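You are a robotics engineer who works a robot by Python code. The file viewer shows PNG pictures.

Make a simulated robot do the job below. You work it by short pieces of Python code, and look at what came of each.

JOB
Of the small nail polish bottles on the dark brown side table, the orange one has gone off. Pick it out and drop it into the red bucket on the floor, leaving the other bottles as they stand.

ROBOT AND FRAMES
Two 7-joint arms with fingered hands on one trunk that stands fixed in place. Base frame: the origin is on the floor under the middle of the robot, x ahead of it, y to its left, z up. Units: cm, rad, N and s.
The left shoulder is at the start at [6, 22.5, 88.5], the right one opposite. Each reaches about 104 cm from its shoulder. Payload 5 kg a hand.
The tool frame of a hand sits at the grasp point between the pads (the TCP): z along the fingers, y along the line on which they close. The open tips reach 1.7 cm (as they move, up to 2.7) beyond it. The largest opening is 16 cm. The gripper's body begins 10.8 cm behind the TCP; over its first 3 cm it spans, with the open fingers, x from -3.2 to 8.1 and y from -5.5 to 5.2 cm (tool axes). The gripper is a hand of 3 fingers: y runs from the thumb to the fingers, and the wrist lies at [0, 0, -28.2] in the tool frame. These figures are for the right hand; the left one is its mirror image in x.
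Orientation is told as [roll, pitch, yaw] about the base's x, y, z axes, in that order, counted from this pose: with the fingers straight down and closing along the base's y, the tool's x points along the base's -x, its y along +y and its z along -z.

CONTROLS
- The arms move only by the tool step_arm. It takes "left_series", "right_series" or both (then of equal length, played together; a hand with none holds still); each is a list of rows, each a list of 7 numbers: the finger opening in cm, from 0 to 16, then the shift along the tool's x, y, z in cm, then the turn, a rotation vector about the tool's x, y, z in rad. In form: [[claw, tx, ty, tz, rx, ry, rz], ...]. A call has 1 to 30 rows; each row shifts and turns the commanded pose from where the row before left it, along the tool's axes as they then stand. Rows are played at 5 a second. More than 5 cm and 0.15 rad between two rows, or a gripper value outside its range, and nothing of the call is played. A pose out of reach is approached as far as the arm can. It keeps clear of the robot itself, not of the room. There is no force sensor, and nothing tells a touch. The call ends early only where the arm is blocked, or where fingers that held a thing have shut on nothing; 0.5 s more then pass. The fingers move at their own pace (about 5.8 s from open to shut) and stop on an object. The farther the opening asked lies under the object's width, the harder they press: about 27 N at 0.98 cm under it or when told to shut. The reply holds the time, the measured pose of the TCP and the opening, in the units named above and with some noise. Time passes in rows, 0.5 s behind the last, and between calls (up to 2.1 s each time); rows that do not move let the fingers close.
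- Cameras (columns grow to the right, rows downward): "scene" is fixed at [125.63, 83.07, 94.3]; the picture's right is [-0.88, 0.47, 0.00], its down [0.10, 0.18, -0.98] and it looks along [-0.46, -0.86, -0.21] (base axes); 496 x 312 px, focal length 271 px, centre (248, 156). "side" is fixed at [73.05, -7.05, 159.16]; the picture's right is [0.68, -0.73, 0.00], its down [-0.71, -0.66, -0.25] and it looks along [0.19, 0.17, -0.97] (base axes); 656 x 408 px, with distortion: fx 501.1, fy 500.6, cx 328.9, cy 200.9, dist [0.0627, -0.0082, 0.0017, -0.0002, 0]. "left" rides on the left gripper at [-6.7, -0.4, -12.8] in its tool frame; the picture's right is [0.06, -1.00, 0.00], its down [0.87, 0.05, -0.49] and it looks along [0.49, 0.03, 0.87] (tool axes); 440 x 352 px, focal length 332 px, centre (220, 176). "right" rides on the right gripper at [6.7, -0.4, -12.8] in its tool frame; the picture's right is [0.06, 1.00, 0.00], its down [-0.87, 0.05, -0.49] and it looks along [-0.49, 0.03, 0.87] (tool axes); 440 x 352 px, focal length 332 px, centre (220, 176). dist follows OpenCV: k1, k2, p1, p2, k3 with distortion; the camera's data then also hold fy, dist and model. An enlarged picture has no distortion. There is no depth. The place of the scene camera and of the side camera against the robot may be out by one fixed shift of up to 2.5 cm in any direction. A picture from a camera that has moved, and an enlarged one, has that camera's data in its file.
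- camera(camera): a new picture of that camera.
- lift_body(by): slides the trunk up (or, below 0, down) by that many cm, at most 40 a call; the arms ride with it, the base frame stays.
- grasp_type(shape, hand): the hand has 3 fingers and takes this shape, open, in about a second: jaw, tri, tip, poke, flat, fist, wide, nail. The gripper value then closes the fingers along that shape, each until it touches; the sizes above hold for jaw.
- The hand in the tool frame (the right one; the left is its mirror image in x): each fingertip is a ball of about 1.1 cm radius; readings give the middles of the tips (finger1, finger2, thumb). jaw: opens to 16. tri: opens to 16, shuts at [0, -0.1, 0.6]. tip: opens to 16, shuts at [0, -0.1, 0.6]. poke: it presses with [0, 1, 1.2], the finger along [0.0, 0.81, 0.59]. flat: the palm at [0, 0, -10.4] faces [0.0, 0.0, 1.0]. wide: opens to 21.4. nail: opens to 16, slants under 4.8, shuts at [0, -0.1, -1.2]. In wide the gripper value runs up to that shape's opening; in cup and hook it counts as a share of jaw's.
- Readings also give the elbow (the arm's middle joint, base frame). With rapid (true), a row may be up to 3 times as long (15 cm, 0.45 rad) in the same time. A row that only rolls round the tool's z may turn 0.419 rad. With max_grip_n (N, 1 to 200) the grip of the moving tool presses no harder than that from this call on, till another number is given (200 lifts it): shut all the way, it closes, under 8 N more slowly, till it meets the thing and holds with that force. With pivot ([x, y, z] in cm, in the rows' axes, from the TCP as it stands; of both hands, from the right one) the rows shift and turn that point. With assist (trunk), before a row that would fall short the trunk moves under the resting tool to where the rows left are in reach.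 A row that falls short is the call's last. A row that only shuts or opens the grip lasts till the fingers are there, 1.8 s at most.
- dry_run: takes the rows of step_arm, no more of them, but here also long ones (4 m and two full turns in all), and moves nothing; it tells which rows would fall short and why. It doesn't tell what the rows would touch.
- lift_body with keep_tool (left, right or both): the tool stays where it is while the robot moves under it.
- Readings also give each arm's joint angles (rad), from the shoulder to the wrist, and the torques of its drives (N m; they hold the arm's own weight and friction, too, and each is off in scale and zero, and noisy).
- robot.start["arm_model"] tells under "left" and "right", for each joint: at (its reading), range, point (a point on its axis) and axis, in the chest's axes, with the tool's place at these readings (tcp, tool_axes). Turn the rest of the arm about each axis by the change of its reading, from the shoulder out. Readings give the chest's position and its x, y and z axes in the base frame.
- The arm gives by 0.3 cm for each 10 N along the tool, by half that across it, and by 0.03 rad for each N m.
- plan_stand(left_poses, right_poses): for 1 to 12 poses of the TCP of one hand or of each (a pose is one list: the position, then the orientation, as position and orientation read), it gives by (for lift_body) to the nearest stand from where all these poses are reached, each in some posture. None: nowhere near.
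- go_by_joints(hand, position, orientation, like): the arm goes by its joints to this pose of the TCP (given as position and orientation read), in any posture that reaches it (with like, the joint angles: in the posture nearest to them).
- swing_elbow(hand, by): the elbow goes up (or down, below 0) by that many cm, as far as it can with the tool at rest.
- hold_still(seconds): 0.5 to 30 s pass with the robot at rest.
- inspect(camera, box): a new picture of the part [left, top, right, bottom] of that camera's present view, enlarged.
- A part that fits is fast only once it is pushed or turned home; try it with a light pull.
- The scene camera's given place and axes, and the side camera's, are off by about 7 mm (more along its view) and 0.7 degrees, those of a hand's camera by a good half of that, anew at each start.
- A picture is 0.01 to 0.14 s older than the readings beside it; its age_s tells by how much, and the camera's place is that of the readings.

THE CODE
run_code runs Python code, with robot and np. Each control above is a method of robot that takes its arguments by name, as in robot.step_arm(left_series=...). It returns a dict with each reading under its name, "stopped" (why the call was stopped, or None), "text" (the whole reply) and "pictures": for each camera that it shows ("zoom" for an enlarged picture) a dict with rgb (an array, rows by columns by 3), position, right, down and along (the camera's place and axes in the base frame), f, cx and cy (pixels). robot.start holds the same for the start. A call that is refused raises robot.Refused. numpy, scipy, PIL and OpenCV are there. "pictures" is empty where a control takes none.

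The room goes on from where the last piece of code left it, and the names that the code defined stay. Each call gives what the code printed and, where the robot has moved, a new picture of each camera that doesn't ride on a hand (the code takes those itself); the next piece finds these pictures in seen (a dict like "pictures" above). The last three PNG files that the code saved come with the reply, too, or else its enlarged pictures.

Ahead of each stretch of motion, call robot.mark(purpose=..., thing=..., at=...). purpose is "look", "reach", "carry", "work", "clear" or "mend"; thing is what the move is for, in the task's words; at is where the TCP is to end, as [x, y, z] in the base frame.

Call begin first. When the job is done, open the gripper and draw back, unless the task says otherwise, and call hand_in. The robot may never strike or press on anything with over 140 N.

Request:
begin()

```text
The code runs in /workdir/runs/start0.
time: 0.0
left_position: [66.25, 25.73, 105.1]
left_orientation: [0.001, 0.0, 0.001]
left_opening: 15.98
left_shape: jaw
left_fingertips: [[-1.48, 9.12, 0.6], [1.51, 9.04, 0.59], [-0.03, -9.2, 0.49]]
left_joint angles: [-0.318, 0.745, -0.429, 0.492, -1.084, 2.539, 0.524]
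left_joint torques: [-8.78, -25.71, -0.59, -9.45, -0.21, -0.1, 0.05]
left_elbow: [34.89, 24.56, 116.35]
right_position: [67.51, -23.33, 101.82]
right_orientation: [-0.001, 0.0, -0.002]
right_opening: 15.99
right_shape: jaw
right_fingertips: [[1.51, 9.02, 0.68], [-1.52, 9.01, 0.64], [-0.04, -9.2, 0.46]]
right_joint angles: [-0.274, 0.723, -0.171, 0.63, -1.101, 2.327, -2.346]
right_joint torques: [-9.47, -24.19, 1.63, -8.84, -0.13, -0.05, -0.17]
right_elbow: [34.46, -24.88, 117.02]
trunk travel left (down, up): [-27.3, 31.7]
chest position: [-0.05, -0.01, 88.56]
chest axes: [[1.0, 0.0, -0.0001], [0.0, 1.0, 0.0], [0.0001, 0.0, 1.0]]
at 0 s; pictures: scene, side
```

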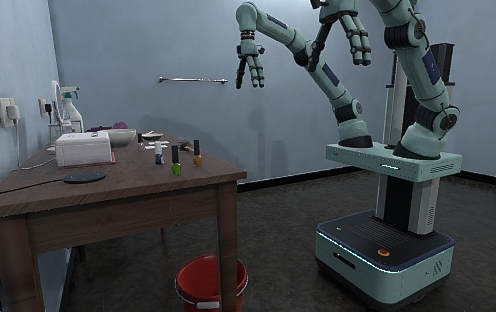

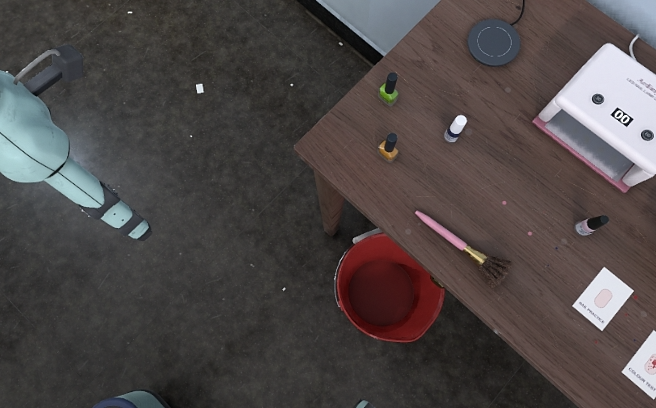

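```python
from PIL import Image
print(robot.start.keys())
for k,p in robot.start['pictures'].items():
    print(k,{a:b for a,b in p.items() if a!='rgb'})
z1=robot.inspect(camera='side',box=[360,60,480,180])
z2=robot.inspect(camera='scene',box=[130,120,230,190])
z3=robot.inspect(camera='side',box=[300,200,480,360])
for i,z in enumerate([z1,z2,z3]):
    p=z['pictures']['zoom']
    print({a:b for a,b in p.items() if a!='rgb'},p['rgb'].shape)
    Image.fromarray(p['rgb']).save(f'z{i}.png')
print(robot.start['arm_model'])
```

```text
dict_keys(['stopped', 'text', 'time', 'left_position', 'left_orientation', 'left_opening', 'left_shape', 'left_fingertips', 'left_joint angles', 'left_joint torques', 'left_elbow', 'right_position', 'right_orientation', 'right_opening', 'right_shape', 'right_fingertips', 'right_joint angles', 'right_joint torques', 'right_elbow', 'trunk travel left (down, up)', 'chest position', 'chest axes', 'pictures', 'arm_model'])
scene {'position': array([125.63,  83.07,  94.3 ]), 'right': array([-0.8807,  0.4736,  0.    ]), 'down': array([ 0.098 ,  0.1822, -0.9784]), 'along': array([-0.4634, -0.8617, -0.2068]), 'f': 271.1, 'cx': 248.0, 'cy': 156.0, 'age_s': 0.086}
right {'position': array([ 60.89, -23.54, 114.42]), 'right': array([-0.0615,  0.9981, -0.0021]), 'down': array([0.8685, 0.0546, 0.4928]), 'along': array([ 0.492 ,  0.0286, -0.8701]), 'f': 331.9, 'cx': 220.0, 'cy': 176.0, 'age_s': 0.078}
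left {'position': array([ 72.91,  25.27, 117.97]), 'right': array([-6.40e-02, -9.98e-01,  5.00e-04]), 'down': array([-0.8688,  0.0559,  0.492 ]), 'along': array([-0.491 ,  0.0309, -0.8706]), 'f': 331.9, 'cx': 220.0, 'cy': 176.0, 'age_s': 0.071}
side {'position': array([ 73.05,  -7.05, 159.16]), 'right': array([ 0.6793, -0.7339,  0.    ]), 'down': array([-0.7097, -0.6569, -0.2545]), 'along': array([ 0.1868,  0.1729, -0.9671]), 'f': 501.1, 'cx': 328.9, 'cy': 200.9, 'fy': 500.6, 'dist': array([ 0.0627, -0.0082,  0.0017, -0.0002,  0.    ]), 'model': 'radial', 'age_s': 0.08}
{'position': array([ 73.05,  -7.05, 159.16]), 'right': array([ 0.6793, -0.7339,  0.    ]), 'down': array([-0.7097, -0.6569, -0.2545]), 'along': array([ 0.1868,  0.1729, -0.9671]), 'f': 1724.0, 'cx': 16.0, 'cy': 483.2, 'age_s': 0.08} (412, 656, 3)
{'position': array([125.63,  83.07,  94.3 ]), 'right': array([-0.8807,  0.4736,  0.    ]), 'down': array([ 0.098 ,  0.1822, -0.9784]), 'along': array([-0.4634, -0.8617, -0.2068]), 'f': 1208.5, 'cx': 551.1, 'cy': 160.5, 'age_s': 0.086} (312, 496, 3)
{'position': array([ 73.05,  -7.05, 159.16]), 'right': array([ 0.6793, -0.7339,  0.    ]), 'down': array([-0.7097, -0.6569, -0.2545]), 'along': array([ 0.1868,  0.1729, -0.9671]), 'f': 1297.8, 'cx': 170.7, 'cy': 2.4, 'age_s': 0.08} (412, 656, 3)
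{'left': {'at': [-0.31748, 0.7456, -0.42953, 0.49201, -1.0835, 2.53963, 0.52325], 'range': [[-2.25147, 2.25147], [-1.46608, 2.05949], [-2.56563, 2.56563], [0.03491, 2.56563], [-2.86234, 2.86234], [-2.86234, 2.86234], [-3.00197, 3.00197]], 'point': [[5.99, 16.63, -16.03], [5.99, 22.48, 0.01], [13.75, 23.12, 9.2], [34.85, 24.47, 28.15], [43.92, 25.03, 35.92], [66.24, 25.75, 44.77], [66.25, 25.75, 37.77]], 'axis': [[-0.0001, 0.3429, 0.9394], [0.3121, 0.8925, -0.3257], [-0.6444, -0.053, -0.7628], [-0.007, 0.998, -0.0635], [-0.9292, -0.0299, -0.3684], [-0.7503, 0.4329, 0.4997], [-0.0006, 0.0002, 1.0]], 'slides': [False, False, False, False, False, False, False], 'tcp': [66.26, 25.75, 16.6], 'tool_axes': [[-1.0, 0.0001, -0.0006], [0.0001, 1.0, -0.0002], [0.0006, -0.0002, -1.0]]}, 'right': {'at': [-0.27454, 0.72292, -0.17087, 0.63094, -1.10148, 2.32705, -2.34537], 'range': [[-2.25147, 2.25147], [-1.46608, 2.05949], [-2.56563, 2.56563], [0.03491, 2.56563], [-2.86234, 2.86234], [-2.86234, 2.86234], [-3.00197, 3.00197]], 'point': [[5.99, -16.63, -16.03], [5.99, -22.48, 0.01], [13.66, -23.55, 9.24], [34.51, -25.04, 28.44], [44.46, -25.14, 35.08], [67.54, -23.21, 41.44], [67.55, -23.2, 34.44]], 'axis': [[0.0001, 0.3429, -0.9394], [-0.2712, 0.9042, 0.33], [0.6367, -0.0887, 0.766], [-0.1445, 0.9621, 0.2314], [0.9609, 0.0806, 0.2648], [0.6064, 0.6184, -0.4999], [0.0005, 0.0, -1.0]], 'slides': [False, False, False, False, False, False, False], 'tcp': [67.56, -23.2, 13.27], 'tool_axes': [[-1.0, 0.0008, -0.0005], [0.0008, 1.0, 0.0], [0.0005, 0.0, -1.0]]}}
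at 0 s; pictures: z0.png, z1.png, z2.png
```

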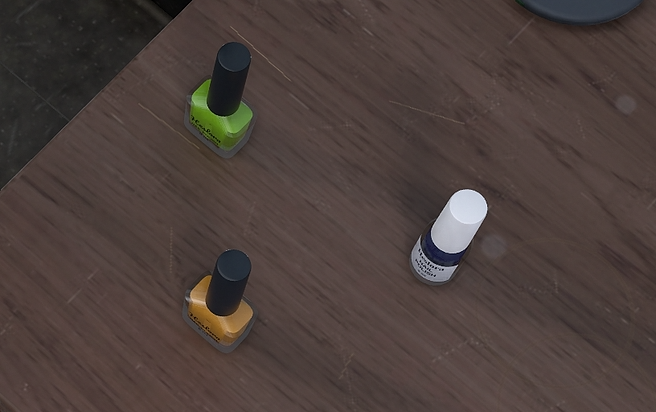

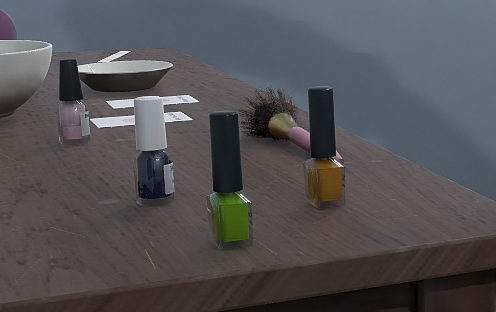

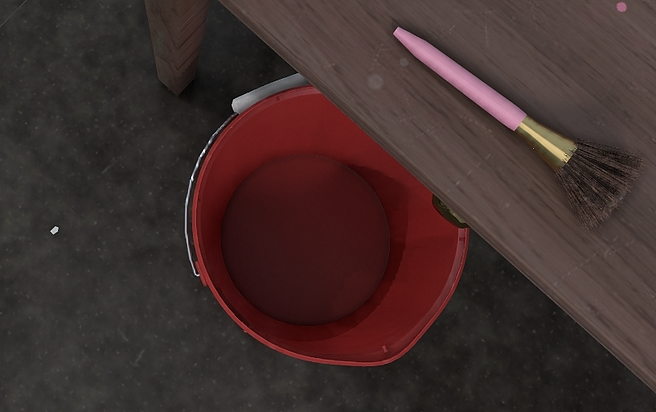

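```python
P=dict(robot.start['pictures'])
def big(p,name,s=2):
    im=Image.fromarray(p['rgb']); im.resize((im.width*s,im.height*s),Image.LANCZOS).save(name)
P['right']=robot.camera(camera='right')['pictures']['right']
P['left']=robot.camera(camera='left')['pictures']['left']
big(P['right'],'r.png');big(P['left'],'l.png');big(P['scene'],'s.png',3)
```

```text
at 0 s; pictures: r.png, l.png, s.png
```

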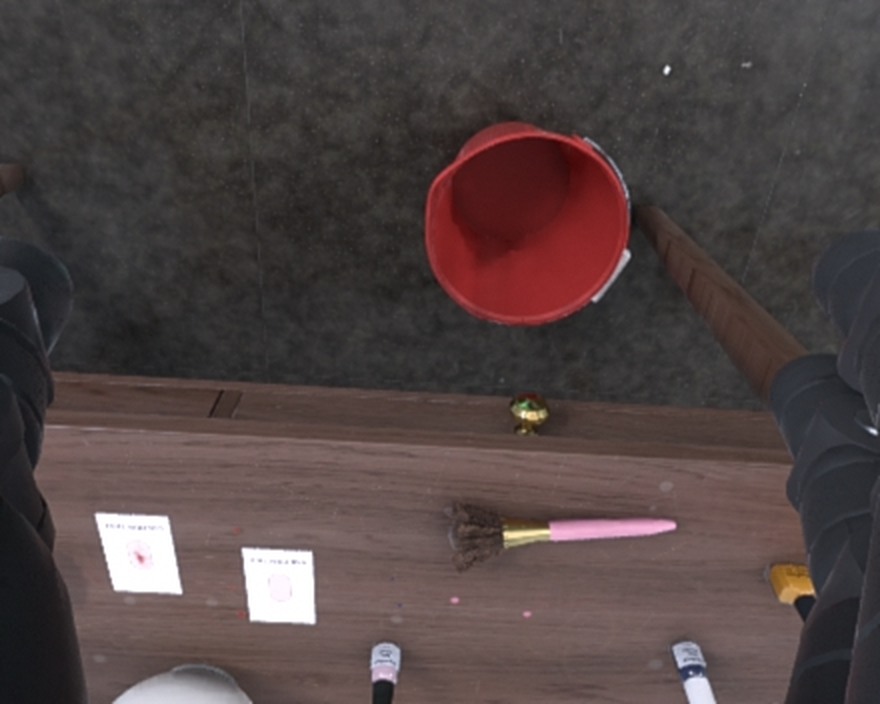

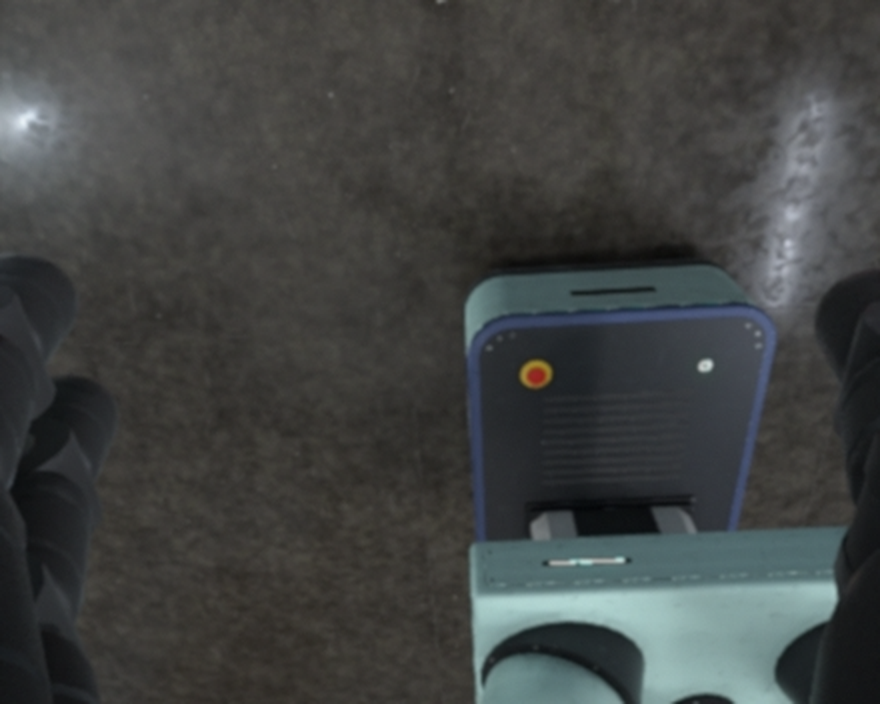

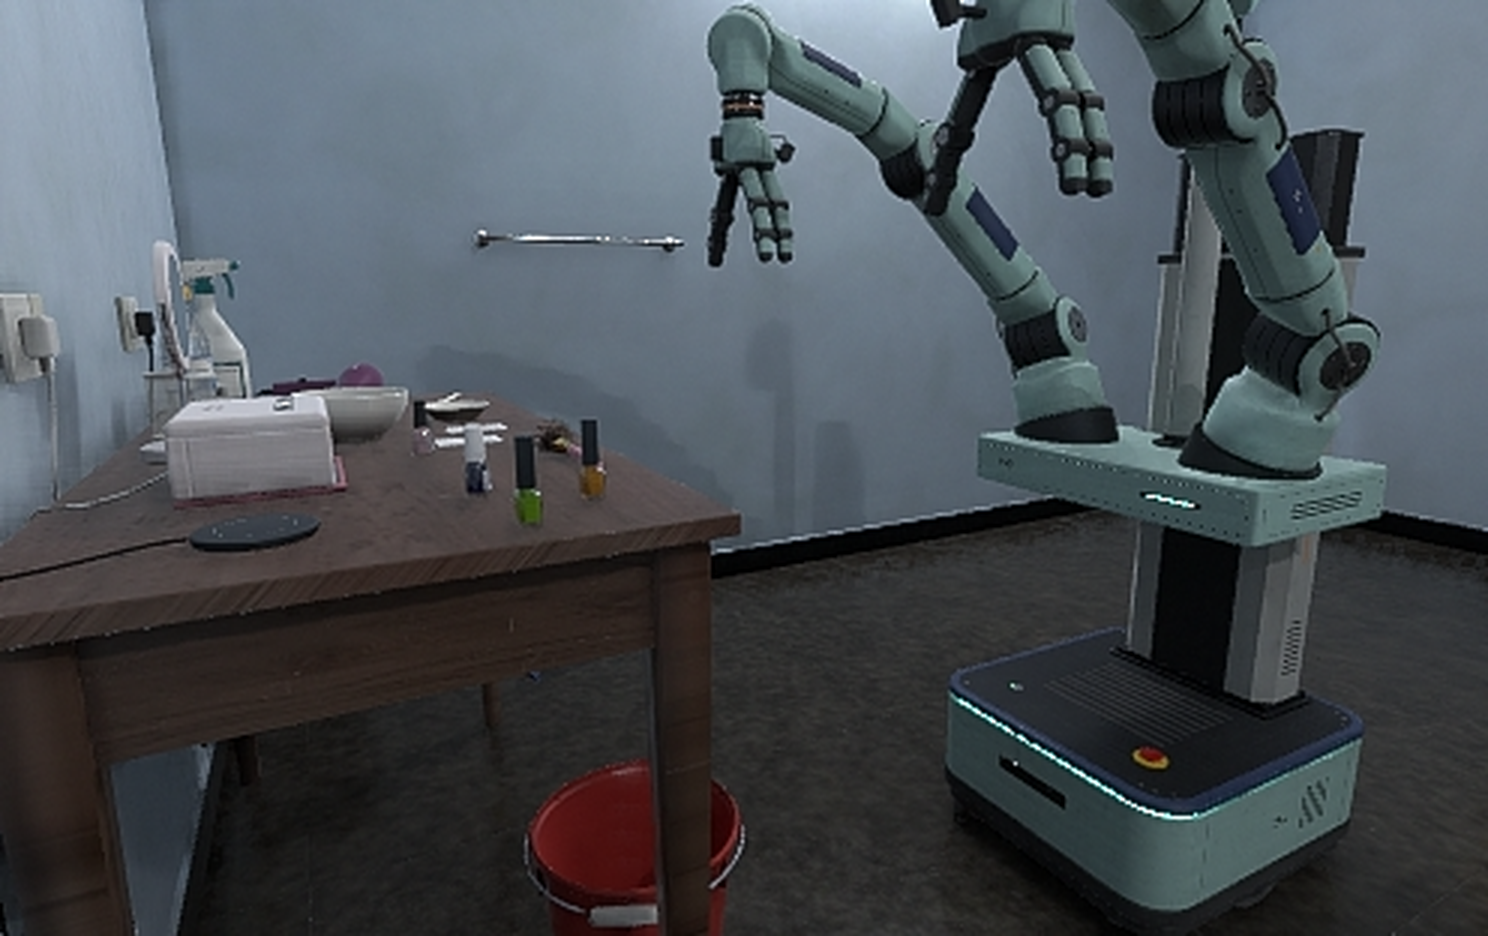

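```python
Z={'side_b':z1['pictures']['zoom'],'scene_b':z2['pictures']['zoom'],'side_k':z3['pictures']['zoom']}
def zoom(cam,box,name,s=1):
    p=robot.inspect(camera=cam,box=box)['pictures']['zoom']; Z[name]=p; big(p,name+'.png',s); print(name,p['rgb'].shape,p['f'],p['cx'],p['cy']); return p
zoom('right',[300,245,420,352],'right_b',2)
zoom('right',[200,50,330,230],'right_k',2)
zoom('scene',[160,235,270,312],'scene_k',2)
```

```text
right_b (352, 440, 3) 1091.9 -240.6 -227.0
right_k (352, 440, 3) 649.0 132.0 246.4
scene_k (312, 496, 3) 1098.7 381.7 -320.1
at 0 s; pictures: right_b.png, right_k.png, scene_k.png
```

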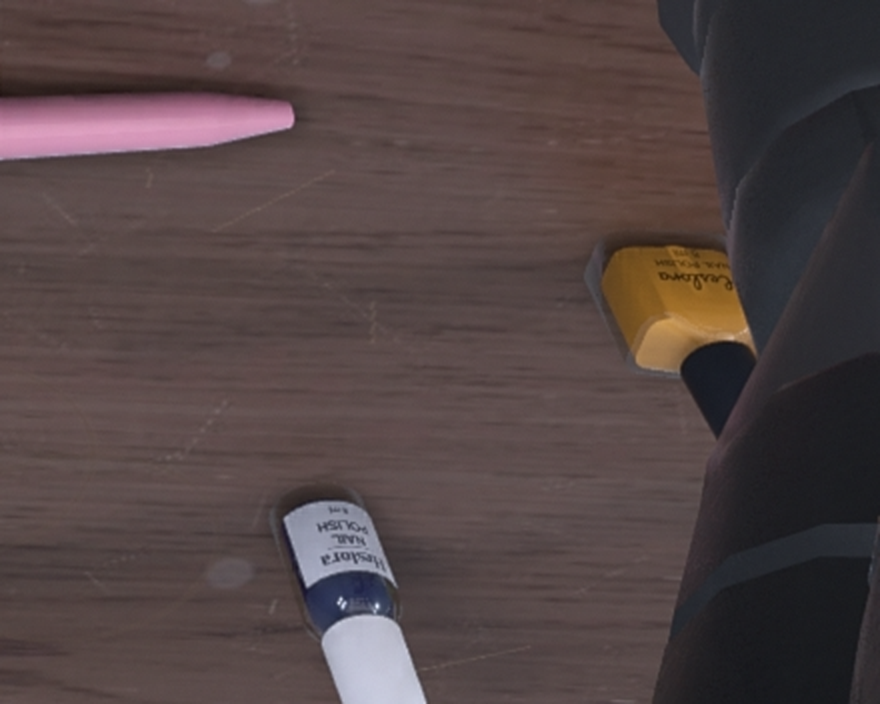

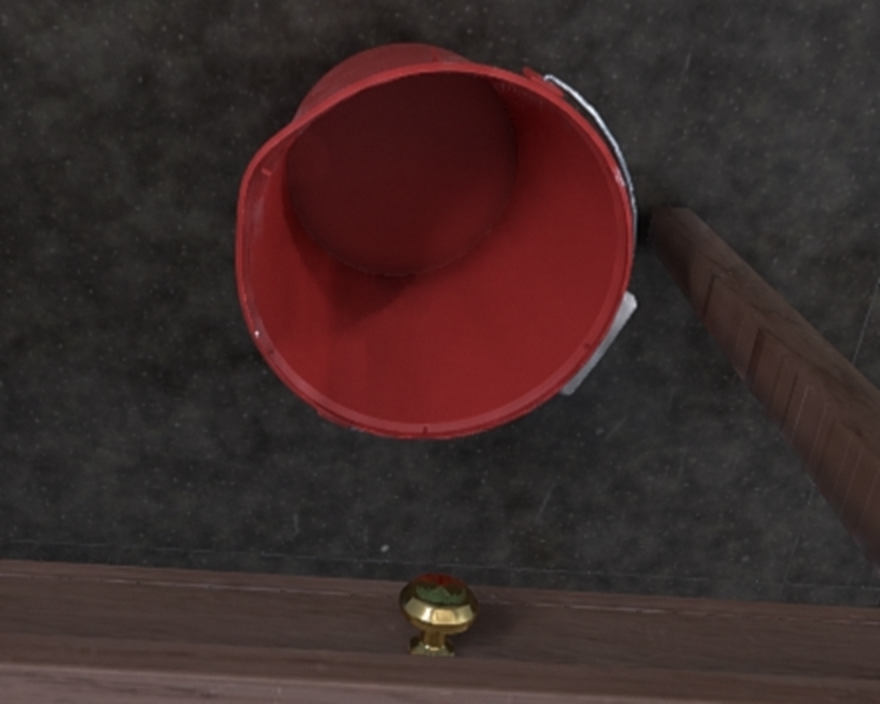

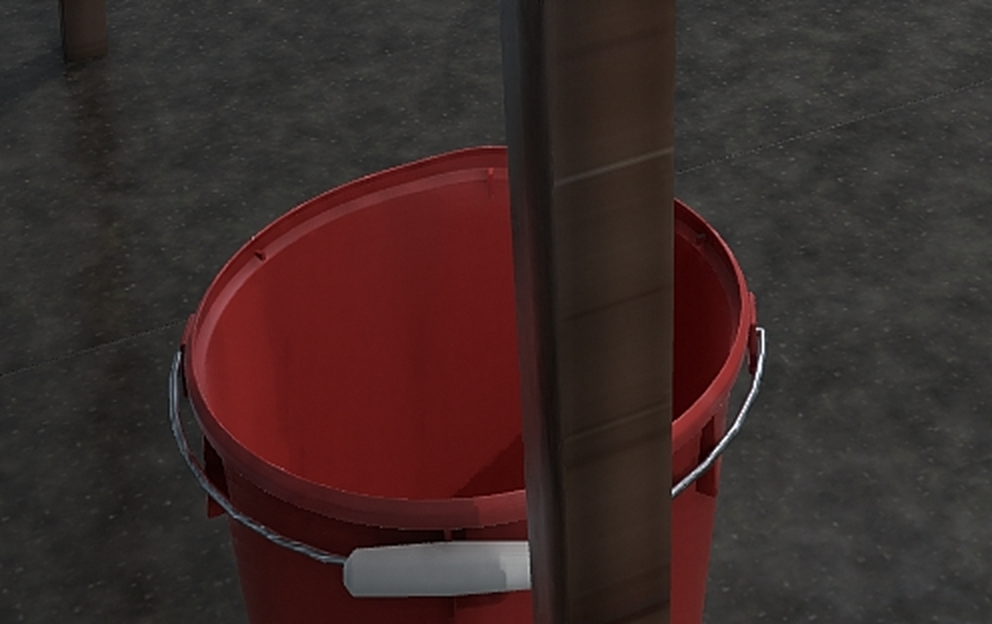

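```python
import cv2
np.set_printoptions(precision=2,suppress=True)
def ray(p,u,v):
    if 'dist' in p:
        K=np.array([[p['f'],0,p['cx']],[0,p['fy'],p['cy']],[0,0,1]])
        x,y=cv2.undistortPoints(np.array([[[u,v]]],float),K,np.array(p['dist']))[0,0]
    else:
        x=(u-p['cx'])/p['f']; y=(v-p['cy'])/p['f']
    d=np.array(p['along'])+x*np.array(p['right'])+y*np.array(p['down'])
    return np.array(p['position'],float),d/np.linalg.norm(d)
def tri(*rs):
    A=np.zeros((3,3));b=np.zeros(3)
    for o,d in rs:
        M=np.eye(3)-np.outer(d,d);A+=M;b+=M@o
    X=np.linalg.solve(A,b)
    return X,np.array([np.linalg.norm(np.cross(X-o,d)) for o,d in rs])
def onz(r,z):
    o,d=r; return o+d*(z-o[2])/d[2]
def proj(p,X):
    v=np.array(X)-p['position']; z=v@p['along']
    return np.array([p['cx']+p['f']*(v@p['right'])/z,p['cy']+p['f']*(v@p['down'])/z])
sb,cb,rb=Z['side_b'],Z['scene_b'],Z['right_b']
print('orange top',tri(ray(sb,234,265),ray(cb,320.5,88)))
print('green top',tri(ray(sb,234,56),ray(cb,224,113)))
print('blue top',tri(ray(sb,468,206),ray(cb,148.5,98)))
print('corner',tri(ray(P['side'],293.5,148),ray(P['scene'],740/3,514/3)))
print('brush tip side/right',tri(ray(Z['side_k'],396,31),ray(rb,294/2,115/2)))
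print('spot side/right',tri(ray(sb,494,247),ray(rb,230/2,573/2)))
print('spot2 side/right',tri(ray(Z['side_k'],404,62),ray(rb,218/2,60/2)))
print('pink spot side/right',tri(ray(P['side'],504,203),ray(P['right'],527/2,614/2)))
print('pink spot side/right',tri(ray(P['side'],530,233.5),ray(P['right'],455/2,600/2)))
print('floor spot side/right',tri(ray(Z['side_k'],54.5,230),ray(P['right'],667/2,70/2)))
print('spout rib',tri(ray(Z['side_k'],384,348),ray(Z['right_k'],266/2,172/2),ray(Z['scene_k'],491/2,175/2)))
print('spout rib',tri(ray(Z['side_k'],384,348),ray(Z['scene_k'],491/2,175/2)))
print('spout rib',tri(ray(Z['side_k'],384,348),ray(Z['right_k'],266/2,172/2)))
print('handle end',tri(ray(Z['side_k'],194,273),ray(Z['right_k'],548/2,77/2),ray(Z['scene_k'],762/2,329/2)))
zoom('side',[100,190,180,250],'side_f',1)
zoom('scene',[225,55,285,100],'scene_fr',2)
zoom('scene',[295,35,385,85],'scene_fl',2)
```

```text
orange top (array([102.18,   6.44,  82.69]), array([0.52, 0.52]))
green top (array([110.26,  13.56,  82.82]), array([0.62, 0.62]))
blue top (array([112.17,   0.24,  82.05]), array([0.69, 0.69]))
corner (array([92.05, 19.43, 74.8 ]), array([0.2, 0.2]))
brush tip side/right (array([97.1 , -3.79, 76.47]), array([0.8, 0.8]))
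spot side/right (array([114.88,  -1.09,  75.68]), array([0.77, 0.77]))
spot2 side/right (array([96.13, -5.55, 75.72]), array([0.74, 0.74]))
pink spot side/right (array([108.95, -13.7 ,  75.53]), array([0.7, 0.7]))
pink spot side/right (array([107.79, -20.09,  75.33]), array([0.71, 0.71]))
floor spot side/right (array([72.48, 12.72,  0.24]), array([0.89, 0.89]))
spout rib (array([ 86.63, -22.47,  23.91]), array([0.93, 0.62, 0.32]))
spout rib (array([ 86.81, -22.82,  23.82]), array([0.61, 0.61]))
spout rib (array([ 86.99, -22.6 ,  22.82]), array([0.77, 0.77]))
handle end (array([79.18, -3.62, 23.52]), array([0.77, 0.69, 0.08]))
side_f (412, 656, 3) 3452.6 1616.5 75.3
scene_fr (312, 496, 3) 1880.0 199.5 700.3
scene_fl (312, 496, 3) 1494.3 -259.0 685.1
at 0 s; pictures: side_f.png, scene_fr.png, scene_fl.png
```

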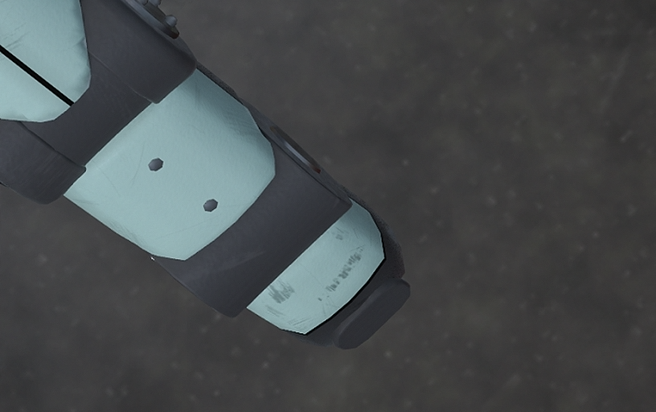

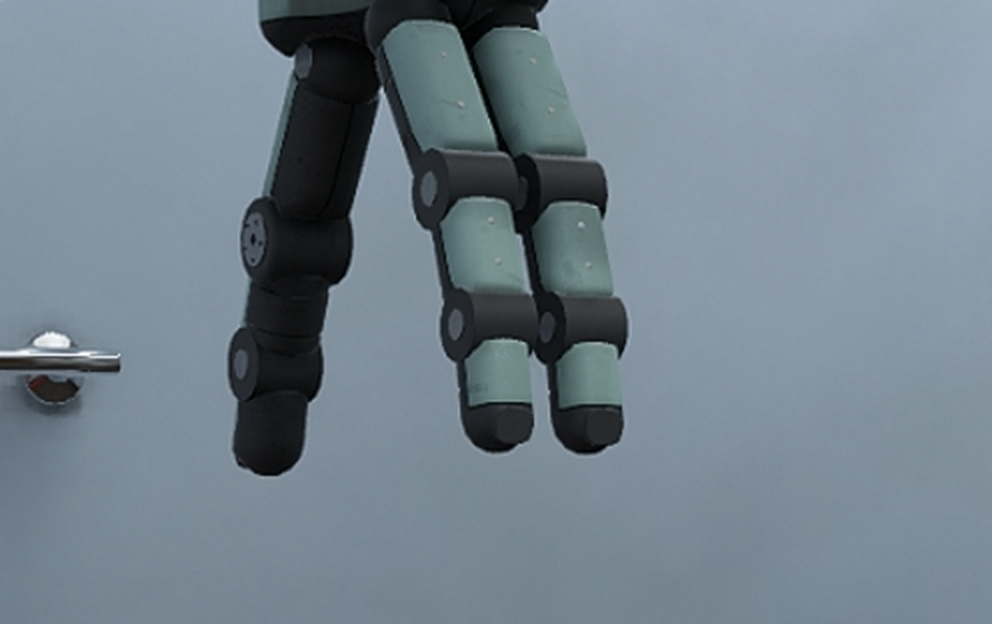

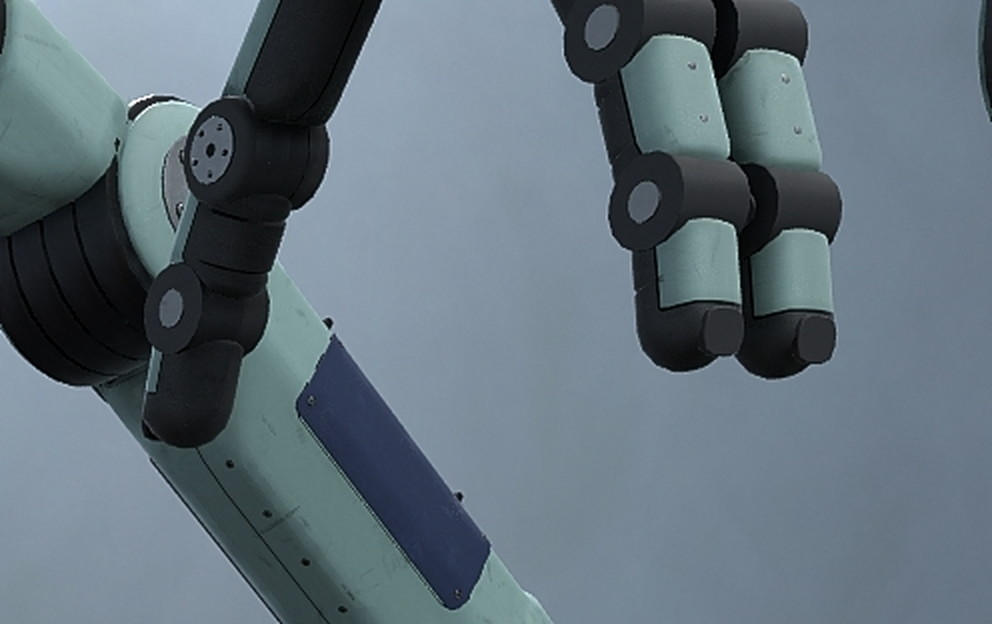

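```python
from scipy.optimize import least_squares
from scipy.spatial.transform import Rotation as Rot
sk,rk,ck=Z['side_k'],Z['right_k'],Z['scene_k']
obs=[ # name, cam, pic,u,v
('ot','side',sb,234,265),('ot','scene',cb,320.5,88),
('gt','side',sb,234,56),('gt','scene',cb,224,113),
('bt','side',sb,468,206),('bt','scene',cb,148.5,98),
('corner','side',P['side'],293.5,148),('corner','scene',P['scene'],740/3,514/3),
('brush','side',sk,396,31),('brush','right',rb,147,57.5),
('s1','side',sb,494,247),('s1','right',rb,115,286.5),
('s2','side',sk,404,62),('s2','right',rb,109,30),
('p1','side',P['side'],504,203),('p1','right',P['right'],263.5,307),
('p2','side',P['side'],530,233.5),('p2','right',P['right'],227.5,300),
('fl','side',sk,54.5,230),('fl','right',P['right'],333.5,35),
('rib','side',sk,384,348),('rib','right',rk,133,86),('rib','scene',ck,245.5,87.5),
('he','side',sk,194,273),('he','right',rk,274,38.5),('he','scene',ck,381,164.5),
('rt','scene',Z['scene_fr'],134.5,220),('rf1','scene',Z['scene_fr'],248,208.5),('rf2','scene',Z['scene_fr'],293,209.5),
('lt','scene',Z['scene_fl'],94.5,201),('lf1','scene',Z['scene_fl'],342.5,162),('lf2','scene',Z['scene_fl'],391,165.5),
('lt','side',Z['side_f'],338,278)]
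known={'rt':[67.55,-32.5,101.35],'rf1':[69.04,-14.25,101.2],'rf2':[66.02,-14.25,101.2],'lt':[66.28,16.53,104.6],'lf1':[67.73,34.82,104.5],'lf2':[64.74,34.8,104.5]}
def corr(p,c):
    R=Rot.from_rotvec(c[3:]).as_matrix(); q=dict(p)
    q['position']=np.array(p['position'])+c[:3]
    for k in('right','down','along'): q[k]=R@np.array(p[k])
    return q
def BA(obs,cams):
    names=sorted({o[0] for o in obs}-set(known))
    X0=[tri(*[ray(o[2],o[3],o[4]) for o in obs if o[0]==n])[0] for n in names]
    nc=len(cams)
    def unpack(x):
        sh=x[:3]; C={}
        for i,c in enumerate(cams):
            v=x[3+6*i:9+6*i].copy()
            if c in('side','scene'): v[:3]+=sh
            C[c]=v
        X=dict(zip(names,x[3+6*nc:].reshape(-1,3))); X.update({k:np.array(v) for k,v in known.items()})
        return C,X
    def res(x):
        C,X=unpack(x); r=list(x[:3]/1.2)
        for i,c in enumerate(cams):
            s=1 if c in('side','scene') else .55
            v=x[3+6*i:9+6*i]; r+=list(v[:3]/(.5*s))+list(v[3:]/(.008*s))
        for n,c,p,u,v in obs:
            o,d=ray(corr(p,C[c]),u,v); w=X[n]-o; w/=np.linalg.norm(w)
            r+=list(np.cross(w,d)/(0.0025 if n in known or p['f']<600 else 0.0015))
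        r.append(X['fl'][2]/0.3)
        zs=[X[k][2] for k in('s1','s2','p1','p2','corner')]
        r+=list((np.array(zs)-np.mean(zs))/0.1)
        return np.array(r)
    s=least_squares(res,np.concatenate([np.zeros(3+6*nc),np.ravel(X0)]))
    C,X=unpack(s.x); cov=np.linalg.inv(s.jac.T@s.jac); sd=np.sqrt(np.diag(cov))[3+6*nc:].reshape(-1,3)
    print('cost',s.cost)
    for c in C: print(c,C[c][:3],np.degrees(C[c][3:]))
    for n,e in zip(names,sd): print(n,X[n],e)
    return C,X
C,X=BA(obs,['side','scene','right'])
tz=np.mean([X[k][2] for k in('s1','s2','p1','p2','corner')]);print(tz)
S=lambda p:corr(p,C['side']); Sc=lambda p:corr(p,C['scene']); Rr=lambda p:corr(p,C['right'])
print('edge',onz(ray(S(sk),220,0),tz),onz(ray(S(sk),656,392),tz))
zr=X['rib'][2]+0.5
rim=np.array([onz(ray(S(sk),u,v),zr) for u,v in[(196,200),(215,143),(260,103),(310,88),(205,277),(245,333),(310,360),(466,235),(452,285)]])
print(rim)
def circ(p):
    A=np.c_[2*p[:,:2],np.ones(len(p))]; s=np.linalg.lstsq(A,(p[:,:2]**2).sum(1),rcond=None)[0]; return s[:2],np.sqrt(s[2]+s[:2]@s[:2])
print(circ(rim))
bot=np.array([onz(ray(S(sk),u,v),0.7) for u,v in[(221,238),(305,153),(390,240),(305,325)]]);print(circ(bot))
print('knob',tri(ray(S(sk),452,205),ray(Rr(rk),220,302)))
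```

```text
cost 4.027743197879536
side [-0.51  1.32 -0.08] [-0.26  0.36  0.07]
scene [-0.32  1.34  0.6 ] [-0.45  0.04  0.05]
right [ 0.02 -0.06 -0.07] [-0.01  0.02 -0.07]
brush [96.49 -3.4  76.44] [0.29 0.24 0.35]
bt [111.24   1.03  82.95] [0.25 0.27 0.27]
corner [91.04 19.87 75.69] [0.26 0.28 0.25]
fl [71.74 12.99  0.01] [0.42 0.45 0.3 ]
gt [109.28  14.16  83.63] [0.25 0.27 0.26]
he [78.45 -3.48 24.3 ] [0.33 0.32 0.46]
ot [101.21   7.09  83.65] [0.23 0.24 0.24]
p1 [108.12 -13.32  75.71] [0.37 0.28 0.28]
p2 [106.81 -19.65  75.71] [0.37 0.29 0.28]
rib [ 85.87 -22.16  24.97] [0.34 0.37 0.48]
s1 [114.12  -0.76  75.71] [0.35 0.27 0.27]
s2 [95.53 -5.17 75.71] [0.26 0.24 0.27]
75.70610125761812
edge [90.41  6.5  75.71] [ 90.24 -29.95  75.71]
[[ 83.9    1.46  25.47]
 [ 89.54   3.98  25.47]
 [ 95.82   3.36  25.47]
 [100.55   0.59  25.47]
 [ 78.84  -4.43  25.47]
 [ 77.52 -11.05  25.47]
 [ 79.97 -17.51  25.47]
 [ 99.95 -21.04  25.47]
 [ 95.16 -23.18  25.47]]
(array([91.53, -9.89]), np.float64(13.881007579736625))
(array([91.65, -9.91]), np.float64(10.188900776677011))
knob (array([ 92.19, -14.17,  67.88]), array([0.03, 0.03]))
at 0 s; pictures: none, as the robot has not moved
```

```python
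R0=np.diag([-1.,1,-1])
def Rof(rpy): return Rot.from_euler('xyz',rpy).as_matrix()@R0
def rpy(pitch_down,yaw): return [0,-np.radians(90-pitch_down),np.radians(yaw)]
Rg=Rof(rpy(20,-9)); print(Rg)
G=np.array([101.4,7.05,81.5]); D=np.array([86.5,-8.5,29])
poses=[list(G)+rpy(20,-9),list(G+[0,0,4])+rpy(20,-9),[82,0,80]+rpy(36,-16),list(D)+rpy(52,-21)]
r=robot.plan_stand(left_poses=[[float(a) for a in p] for p in poses]);print(r['text'])
for dz in(0,-12,-18,-22):
    print(dz,[round(float(np.linalg.norm(np.array(p[:3])-28.2*Rof(p[3:])[:,2]-[6,22.5,88.5+dz])),1) for p in poses])
from scipy.interpolate import CubicSpline, PchipInterpolator
from scipy.spatial.transform import Slerp
def rows_from(p0,R_0,ps,Rs,cl):
    out=[];p=np.array(p0,float);R=R_0
    for q,Q,c in zip(ps,Rs,cl):
        out.append([float(c)]+list(map(float,R.T@(q-p)))+list(map(float,Rot.from_matrix(R.T@Q).as_rotvec())));p=q;R=Q
    a=np.array(out);print('n',len(a),'max step',np.linalg.norm(a[:,1:4],axis=1).max(),np.linalg.norm(a[:,4:],axis=1).max())
    return out
def ease(n):
    t=np.arange(1,n+1)/n; return t*t*(3-2*t)
def line(p0,R_0,p1,R_1,c0,c1,n):
    s=ease(n); sl=Slerp([0,1],Rot.from_matrix([R_0,R_1]))
    return rows_from(p0,R_0,[np.array(p0)+(np.array(p1)-p0)*k for k in s],sl(s).as_matrix(),c0+(c1-c0)*np.arange(1,n+1)/n)
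zoom('scene',[180,135,215,172],'scene_o',2)
zoom('side',[370,125,410,168],'side_o',1)
zoom('scene',[40,75,200,175],'scene_all',2)
```

```text
[[-0.34  0.16  0.93]
 [ 0.05  0.99 -0.15]
 [-0.94 -0.   -0.34]]
by: None
0 [70.2, 70.5, 57.0, 78.3]
-12 [71.7, 72.6, 59.9, 73.4]
-18 [73.1, 74.3, 62.2, 71.5]
-22 [74.3, 75.8, 64.0, 70.6]
scene_o (312, 496, 3) 2286.4 673.8 177.1
side_o (412, 656, 3) 4797.5 -256.4 726.7
scene_all (312, 496, 3) 840.6 644.8 252.1
at 0 s; pictures: scene, side, scene_o.png, side_o.png, scene_all.png
```

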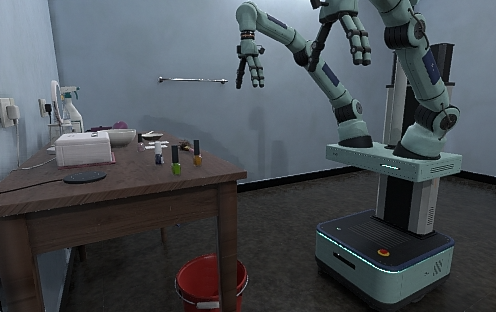

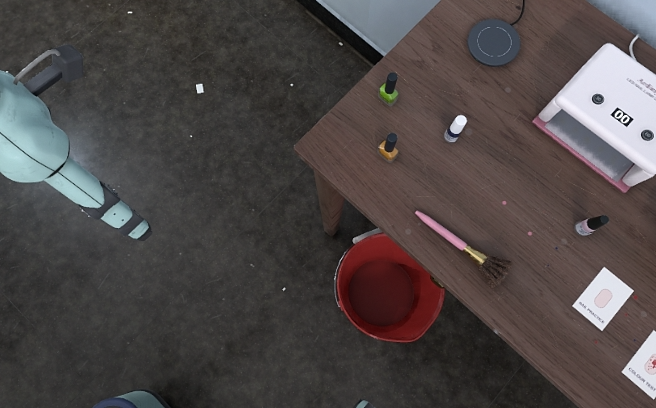

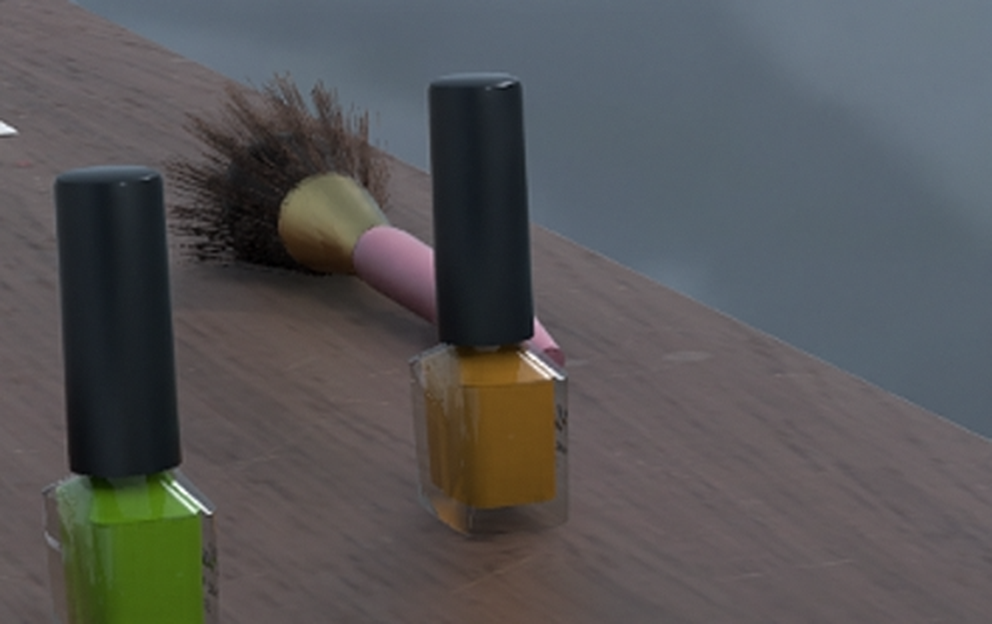

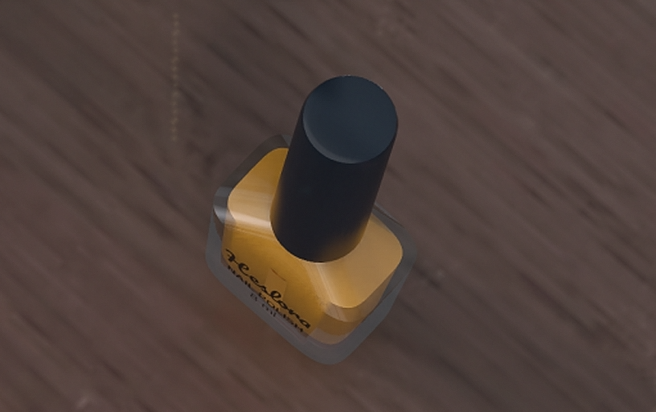

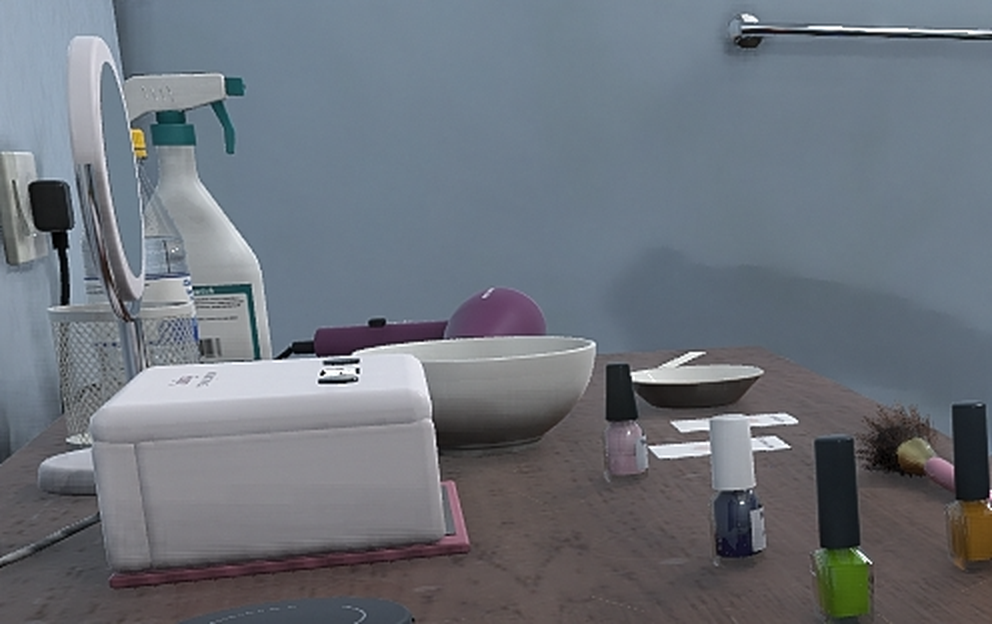

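```python
def ps(*pp): return robot.plan_stand(left_poses=[[float(a) for a in p] for p in pp])['text']
for p in poses: print(np.array(p),ps(p))
for pd in(10,15,25,30): print('G',pd,ps(list(G)+rpy(pd,-9)))
for pd in(30,40,45,60): print('D',pd,ps(list(D)+rpy(pd,-21)))
L0=np.array(robot.start['left_position']);RL0=Rof(robot.start['left_orientation'])
for pd in(15,20,25):
    rows=line(L0,RL0,G,Rof(rpy(pd,-9)),16,6,16)
    print(pd,robot.dry_run(left_series=rows)['text'])
```

```text
[101.4    7.05  81.5    0.    -1.22  -0.16] by: 0.0
[101.4    7.05  85.5    0.    -1.22  -0.16] by: 0.0
[82.    0.   80.    0.   -0.94 -0.28] by: 0.0
[86.5  -8.5  29.    0.   -0.66 -0.37] by: -20.0
G 10 by: 0.0
G 15 by: 0.0
G 25 by: 0.0
G 30 by: None
D 30 by: -20.0
D 40 by: -20.0
D 45 by: -20.0
D 60 by: None
n 16 max step 4.315735688800283 0.12284356720157953
15 every row is in reach
left fingertips at the last pose, as now bent (base frame): [[103.8, 15.9, 82.9], [103.0, 16.0, 80.0], [100.4, -2.1, 81.4]]
n 16 max step 4.315735688800284 0.11477705918948901
20 every row is in reach
left fingertips at the last pose, as now bent (base frame): [[103.9, 15.8, 82.8], [102.9, 16.0, 79.9], [100.4, -2.1, 81.4]]
n 16 max step 4.315735688800283 0.10671999722053732
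25 every row is in reach
left fingertips at the last pose, as now bent (base frame): [[104.0, 15.8, 82.7], [102.8, 16.0, 79.9], [100.4, -2.2, 81.4]]
at 0 s; pictures: scene, side
```

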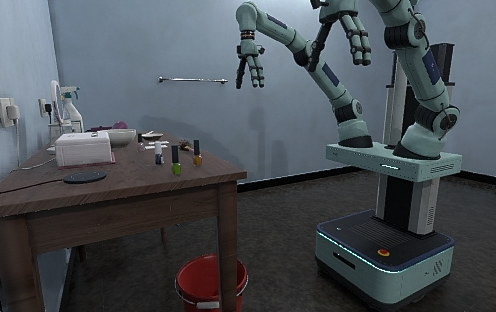

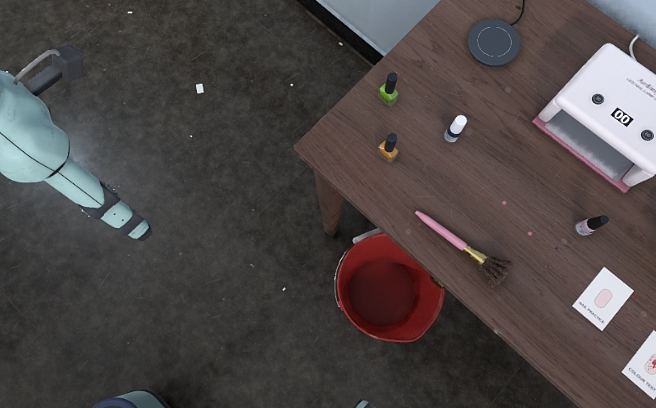

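```python
Rg=Rof(rpy(20,-9))
PRE=G-7*Rg[:,2]
rows=line(L0,RL0,PRE,Rg,15,6,16)
ex=rows_from(PRE,Rg,[G,G+[-1,0,4],np.array([83,2,84.]),np.array([82,-5,60.])],[Rg,Rg,Rof(rpy(30,-14)),Rof(rpy(42,-20))],[6]*4)
d=robot.dry_run(left_series=rows+ex);print(d['text'])
if 'every row is in reach' in d['text']:
    robot.mark(purpose='reach',thing='orange nail polish bottle',at=[float(a) for a in G])
    r=robot.step_arm(left_series=rows);print(r['text'])
    P['l1']=robot.camera(camera='left')['pictures']['left'];big(P['l1'],'l1.png')
    zoom('scene',[180,115,250,172],'scene_p',2)
    zoom('side',[320,120,410,190],'side_p',1)
```

```text
n 16 max step 3.7097166920180116 0.11477705918948901
n 4 max step 25.019992006393608 0.23407480186042284
every row is in reach
left fingertips at the last pose, as now bent (base frame): [[86.5, 3.0, 60.8], [84.6, 3.7, 58.5], [79.2, -13.8, 59.7]]
time: 3.7
left_position: [94.87, 7.98, 84.02]
left_orientation: [-0.005, -1.224, -0.152]
left_opening: 6.08
left_shape: jaw
left_fingertips: [[-1.49, 4.28, 0.7], [1.56, 4.23, 0.63], [0.02, -4.2, 0.47]]
left_joint angles: [-0.569, 1.037, -0.695, 1.356, -0.209, -0.37, 2.175]
left_joint torques: [-11.15, -29.19, -3.78, -9.85, 0.15, -1.35, -0.11]
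left_elbow: [37.66, 12.41, 111.56]
right_position: [67.53, -23.34, 101.79]
right_orientation: [-0.001, 0.0, -0.003]
right_opening: 15.99
right_shape: jaw
right_fingertips: [[1.51, 9.02, 0.68], [-1.52, 9.01, 0.64], [-0.04, -9.2, 0.46]]
right_joint angles: [-0.274, 0.724, -0.173, 0.625, -1.105, 2.334, -2.351]
right_joint torques: [-10.48, -22.96, 1.56, -9.47, -0.01, 0.13, -0.09]
right_elbow: [34.66, -25.14, 117.0]
left joints allow a turn about the tool's z of: [6.283, -4.014]
trunk travel left (down, up): [-27.3, 31.7]
chest position: [-0.0, -0.04, 88.41]
chest axes: [[1.0, 0.0, -0.0002], [0.0, 1.0, 0.0], [0.0002, 0.0, 1.0]]
scene_p (312, 496, 3) 1484.2 428.6 224.4
side_p (412, 656, 3) 2948.1 115.9 475.9
at 4 s; pictures: scene, side, l1.png, scene_p.png, side_p.png
```

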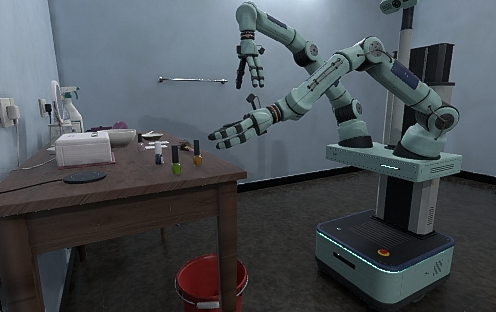

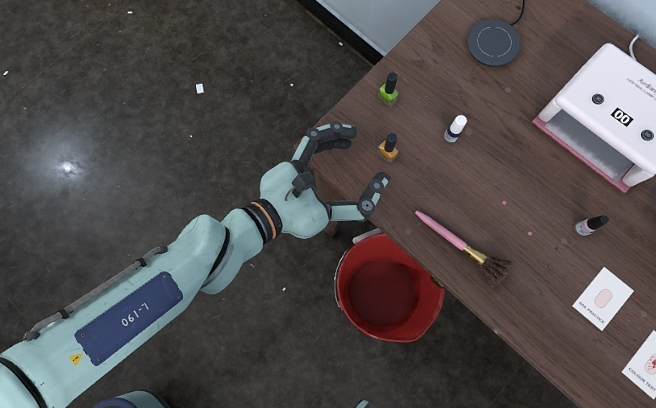

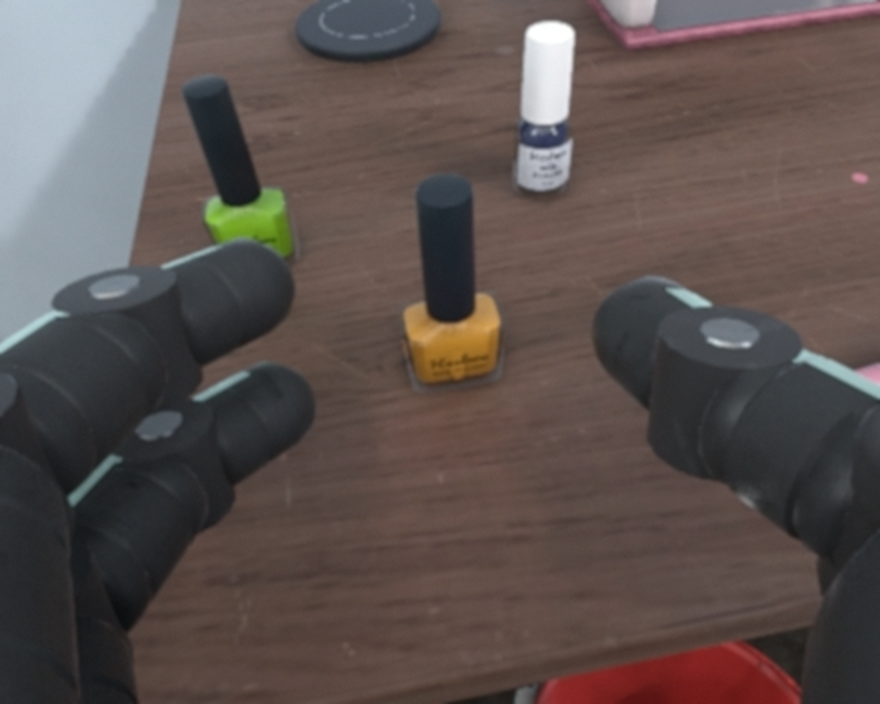

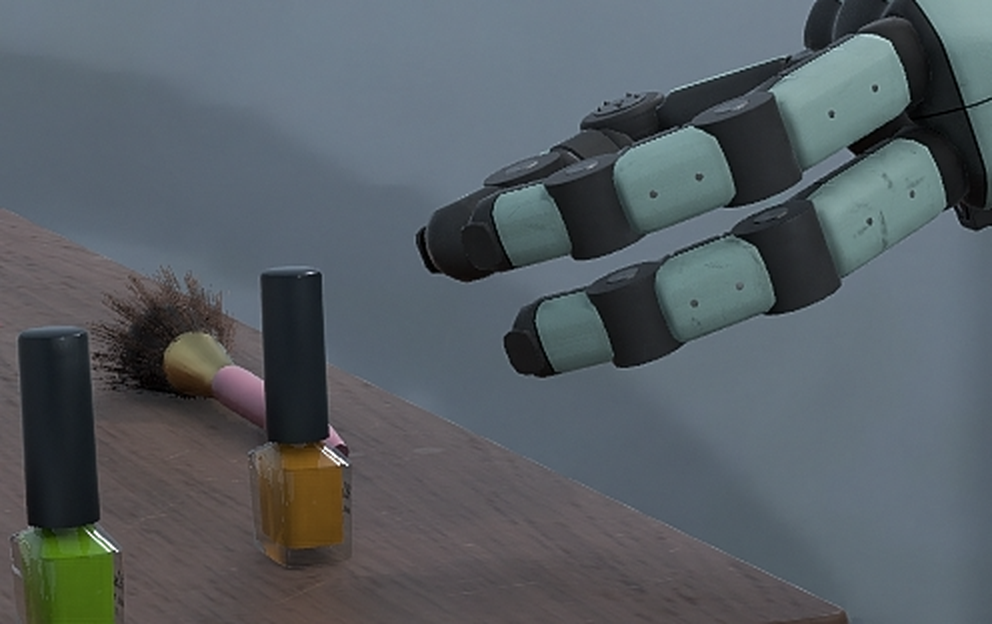

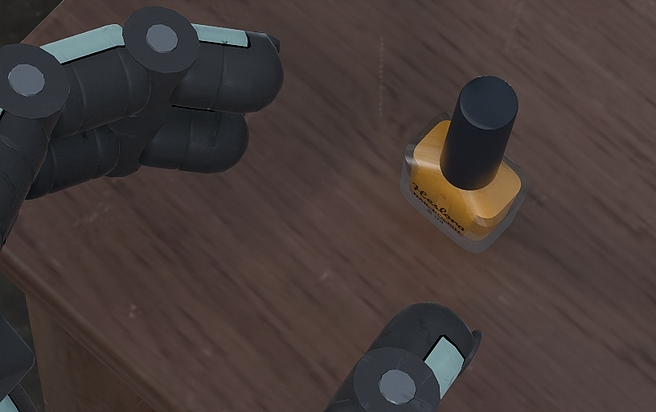

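```python
pc=np.array(r['left_position']);Rc=Rof(r['left_orientation'])
tips=[pc+Rc@np.array(t) for t in r['left_fingertips']];print(tips)
known.update({'a1':tips[0],'a2':tips[1],'at':tips[2]})
l1=P['l1'];sp=Z['side_p'];cp=Z['scene_p']
obs2=obs+[('ot','left',l1,222,95),('gt','left',l1,103,44),('bt','left',l1,275,16.5),('p1','left',l1,430,89),
('ot','side',sp,488,102),('ot','scene',cp,145.5,136),
('a1','left',l1,122,144),('a2','left',l1,137,202),('at','left',l1,321.5,166),
('a1','side',sp,243,72),('a2','side',sp,210,134),('at','side',sp,432,342),
('a1','scene',cp,246,118),('a2','scene',cp,268,170.5),('at','scene',cp,231,122)]
C,X=BA(obs2,['side','scene','right','left'])
for n,c,p,u,v in obs2[-15:]: print(n,c,(u,v),proj(corr(p,C[c]),X[n]))
print('tool frame cap top',Rc.T@(X['ot']-pc))
so=corr(Z['scene_o'],C['scene'])
for z in np.arange(75.5,84.1,0.5): print(z,2*proj(so,[X['ot'][0],X['ot'][1],z]))
```

```text
[array([96.69, 12.03, 85.18]), array([95.59, 12.15, 82.33]), array([94.64,  3.76, 83.85])]
cost 13.966961496907084
side [-0.62  1.44 -0.48] [-0.31  0.39 -0.02]
scene [-1.12  1.03  0.75] [-0.43  0.03  0.26]
right [-0.03  0.01 -0.09] [-0.02  0.06 -0.02]
left [0.55 0.12 0.08] [ 0.04 -0.09 -0.02]
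brush [96.18 -3.41 76.62] [0.2  0.14 0.3 ]
bt [110.81   1.01  83.08] [0.14 0.09 0.11]
corner [90.71 19.73 75.89] [0.18 0.22 0.17]
fl [71.58 12.97  0.02] [0.32 0.38 0.3 ]
gt [108.81  13.95  83.78] [0.13 0.08 0.1 ]
he [78.22 -3.51 24.76] [0.19 0.24 0.37]
ot [100.83   7.01  83.83] [0.1  0.05 0.09]
p1 [107.82 -13.23  75.88] [0.19 0.16 0.17]
p2 [106.42 -19.56  75.89] [0.25 0.19 0.2 ]
rib [ 85.62 -22.09  25.4 ] [0.2  0.27 0.41]
s1 [113.67  -0.79  75.9 ] [0.21 0.14 0.19]
s2 [95.23 -5.18 75.9 ] [0.15 0.13 0.19]
ot left (222, 95) [221.95  95.11]
gt left (103, 44) [102.75  43.87]
bt left (275, 16.5) [275.16  16.31]
p1 left (430, 89) [430.35  89.13]
ot side (488, 102) [487.86 102.93]
ot scene (145.5, 136) [144.95 135.21]
a1 left (122, 144) [122.81 143.15]
a2 left (137, 202) [136.84 203.04]
at left (321.5, 166) [320.67 165.8 ]
a1 side (243, 72) [249.9   71.54]
a2 side (210, 134) [215.5  135.38]
at side (432, 342) [427.37 341.61]
a1 scene (246, 118) [250.61 115.81]
a2 scene (268, 170.5) [272.46 168.5 ]
at scene (231, 122) [232.04 120.43]
tool frame cap top [-1.87 -0.02  5.75]
75.5 [492.99 542.7 ]
76.0 [491.85 515.41]
76.5 [490.71 488.05]
77.0 [489.57 460.63]
77.5 [488.42 433.14]
78.0 [487.27 405.58]
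78.5 [486.12 377.95]
79.0 [484.97 350.25]
79.5 [483.81 322.49]
80.0 [482.65 294.65]
80.5 [481.48 266.75]
81.0 [480.32 238.78]
81.5 [479.15 210.74]
82.0 [477.98 182.62]
82.5 [476.8  154.44]
83.0 [475.62 126.19]
83.5 [474.44  97.86]
84.0 [473.26  69.47]
at 4 s; pictures: none, as the robot has not moved
```

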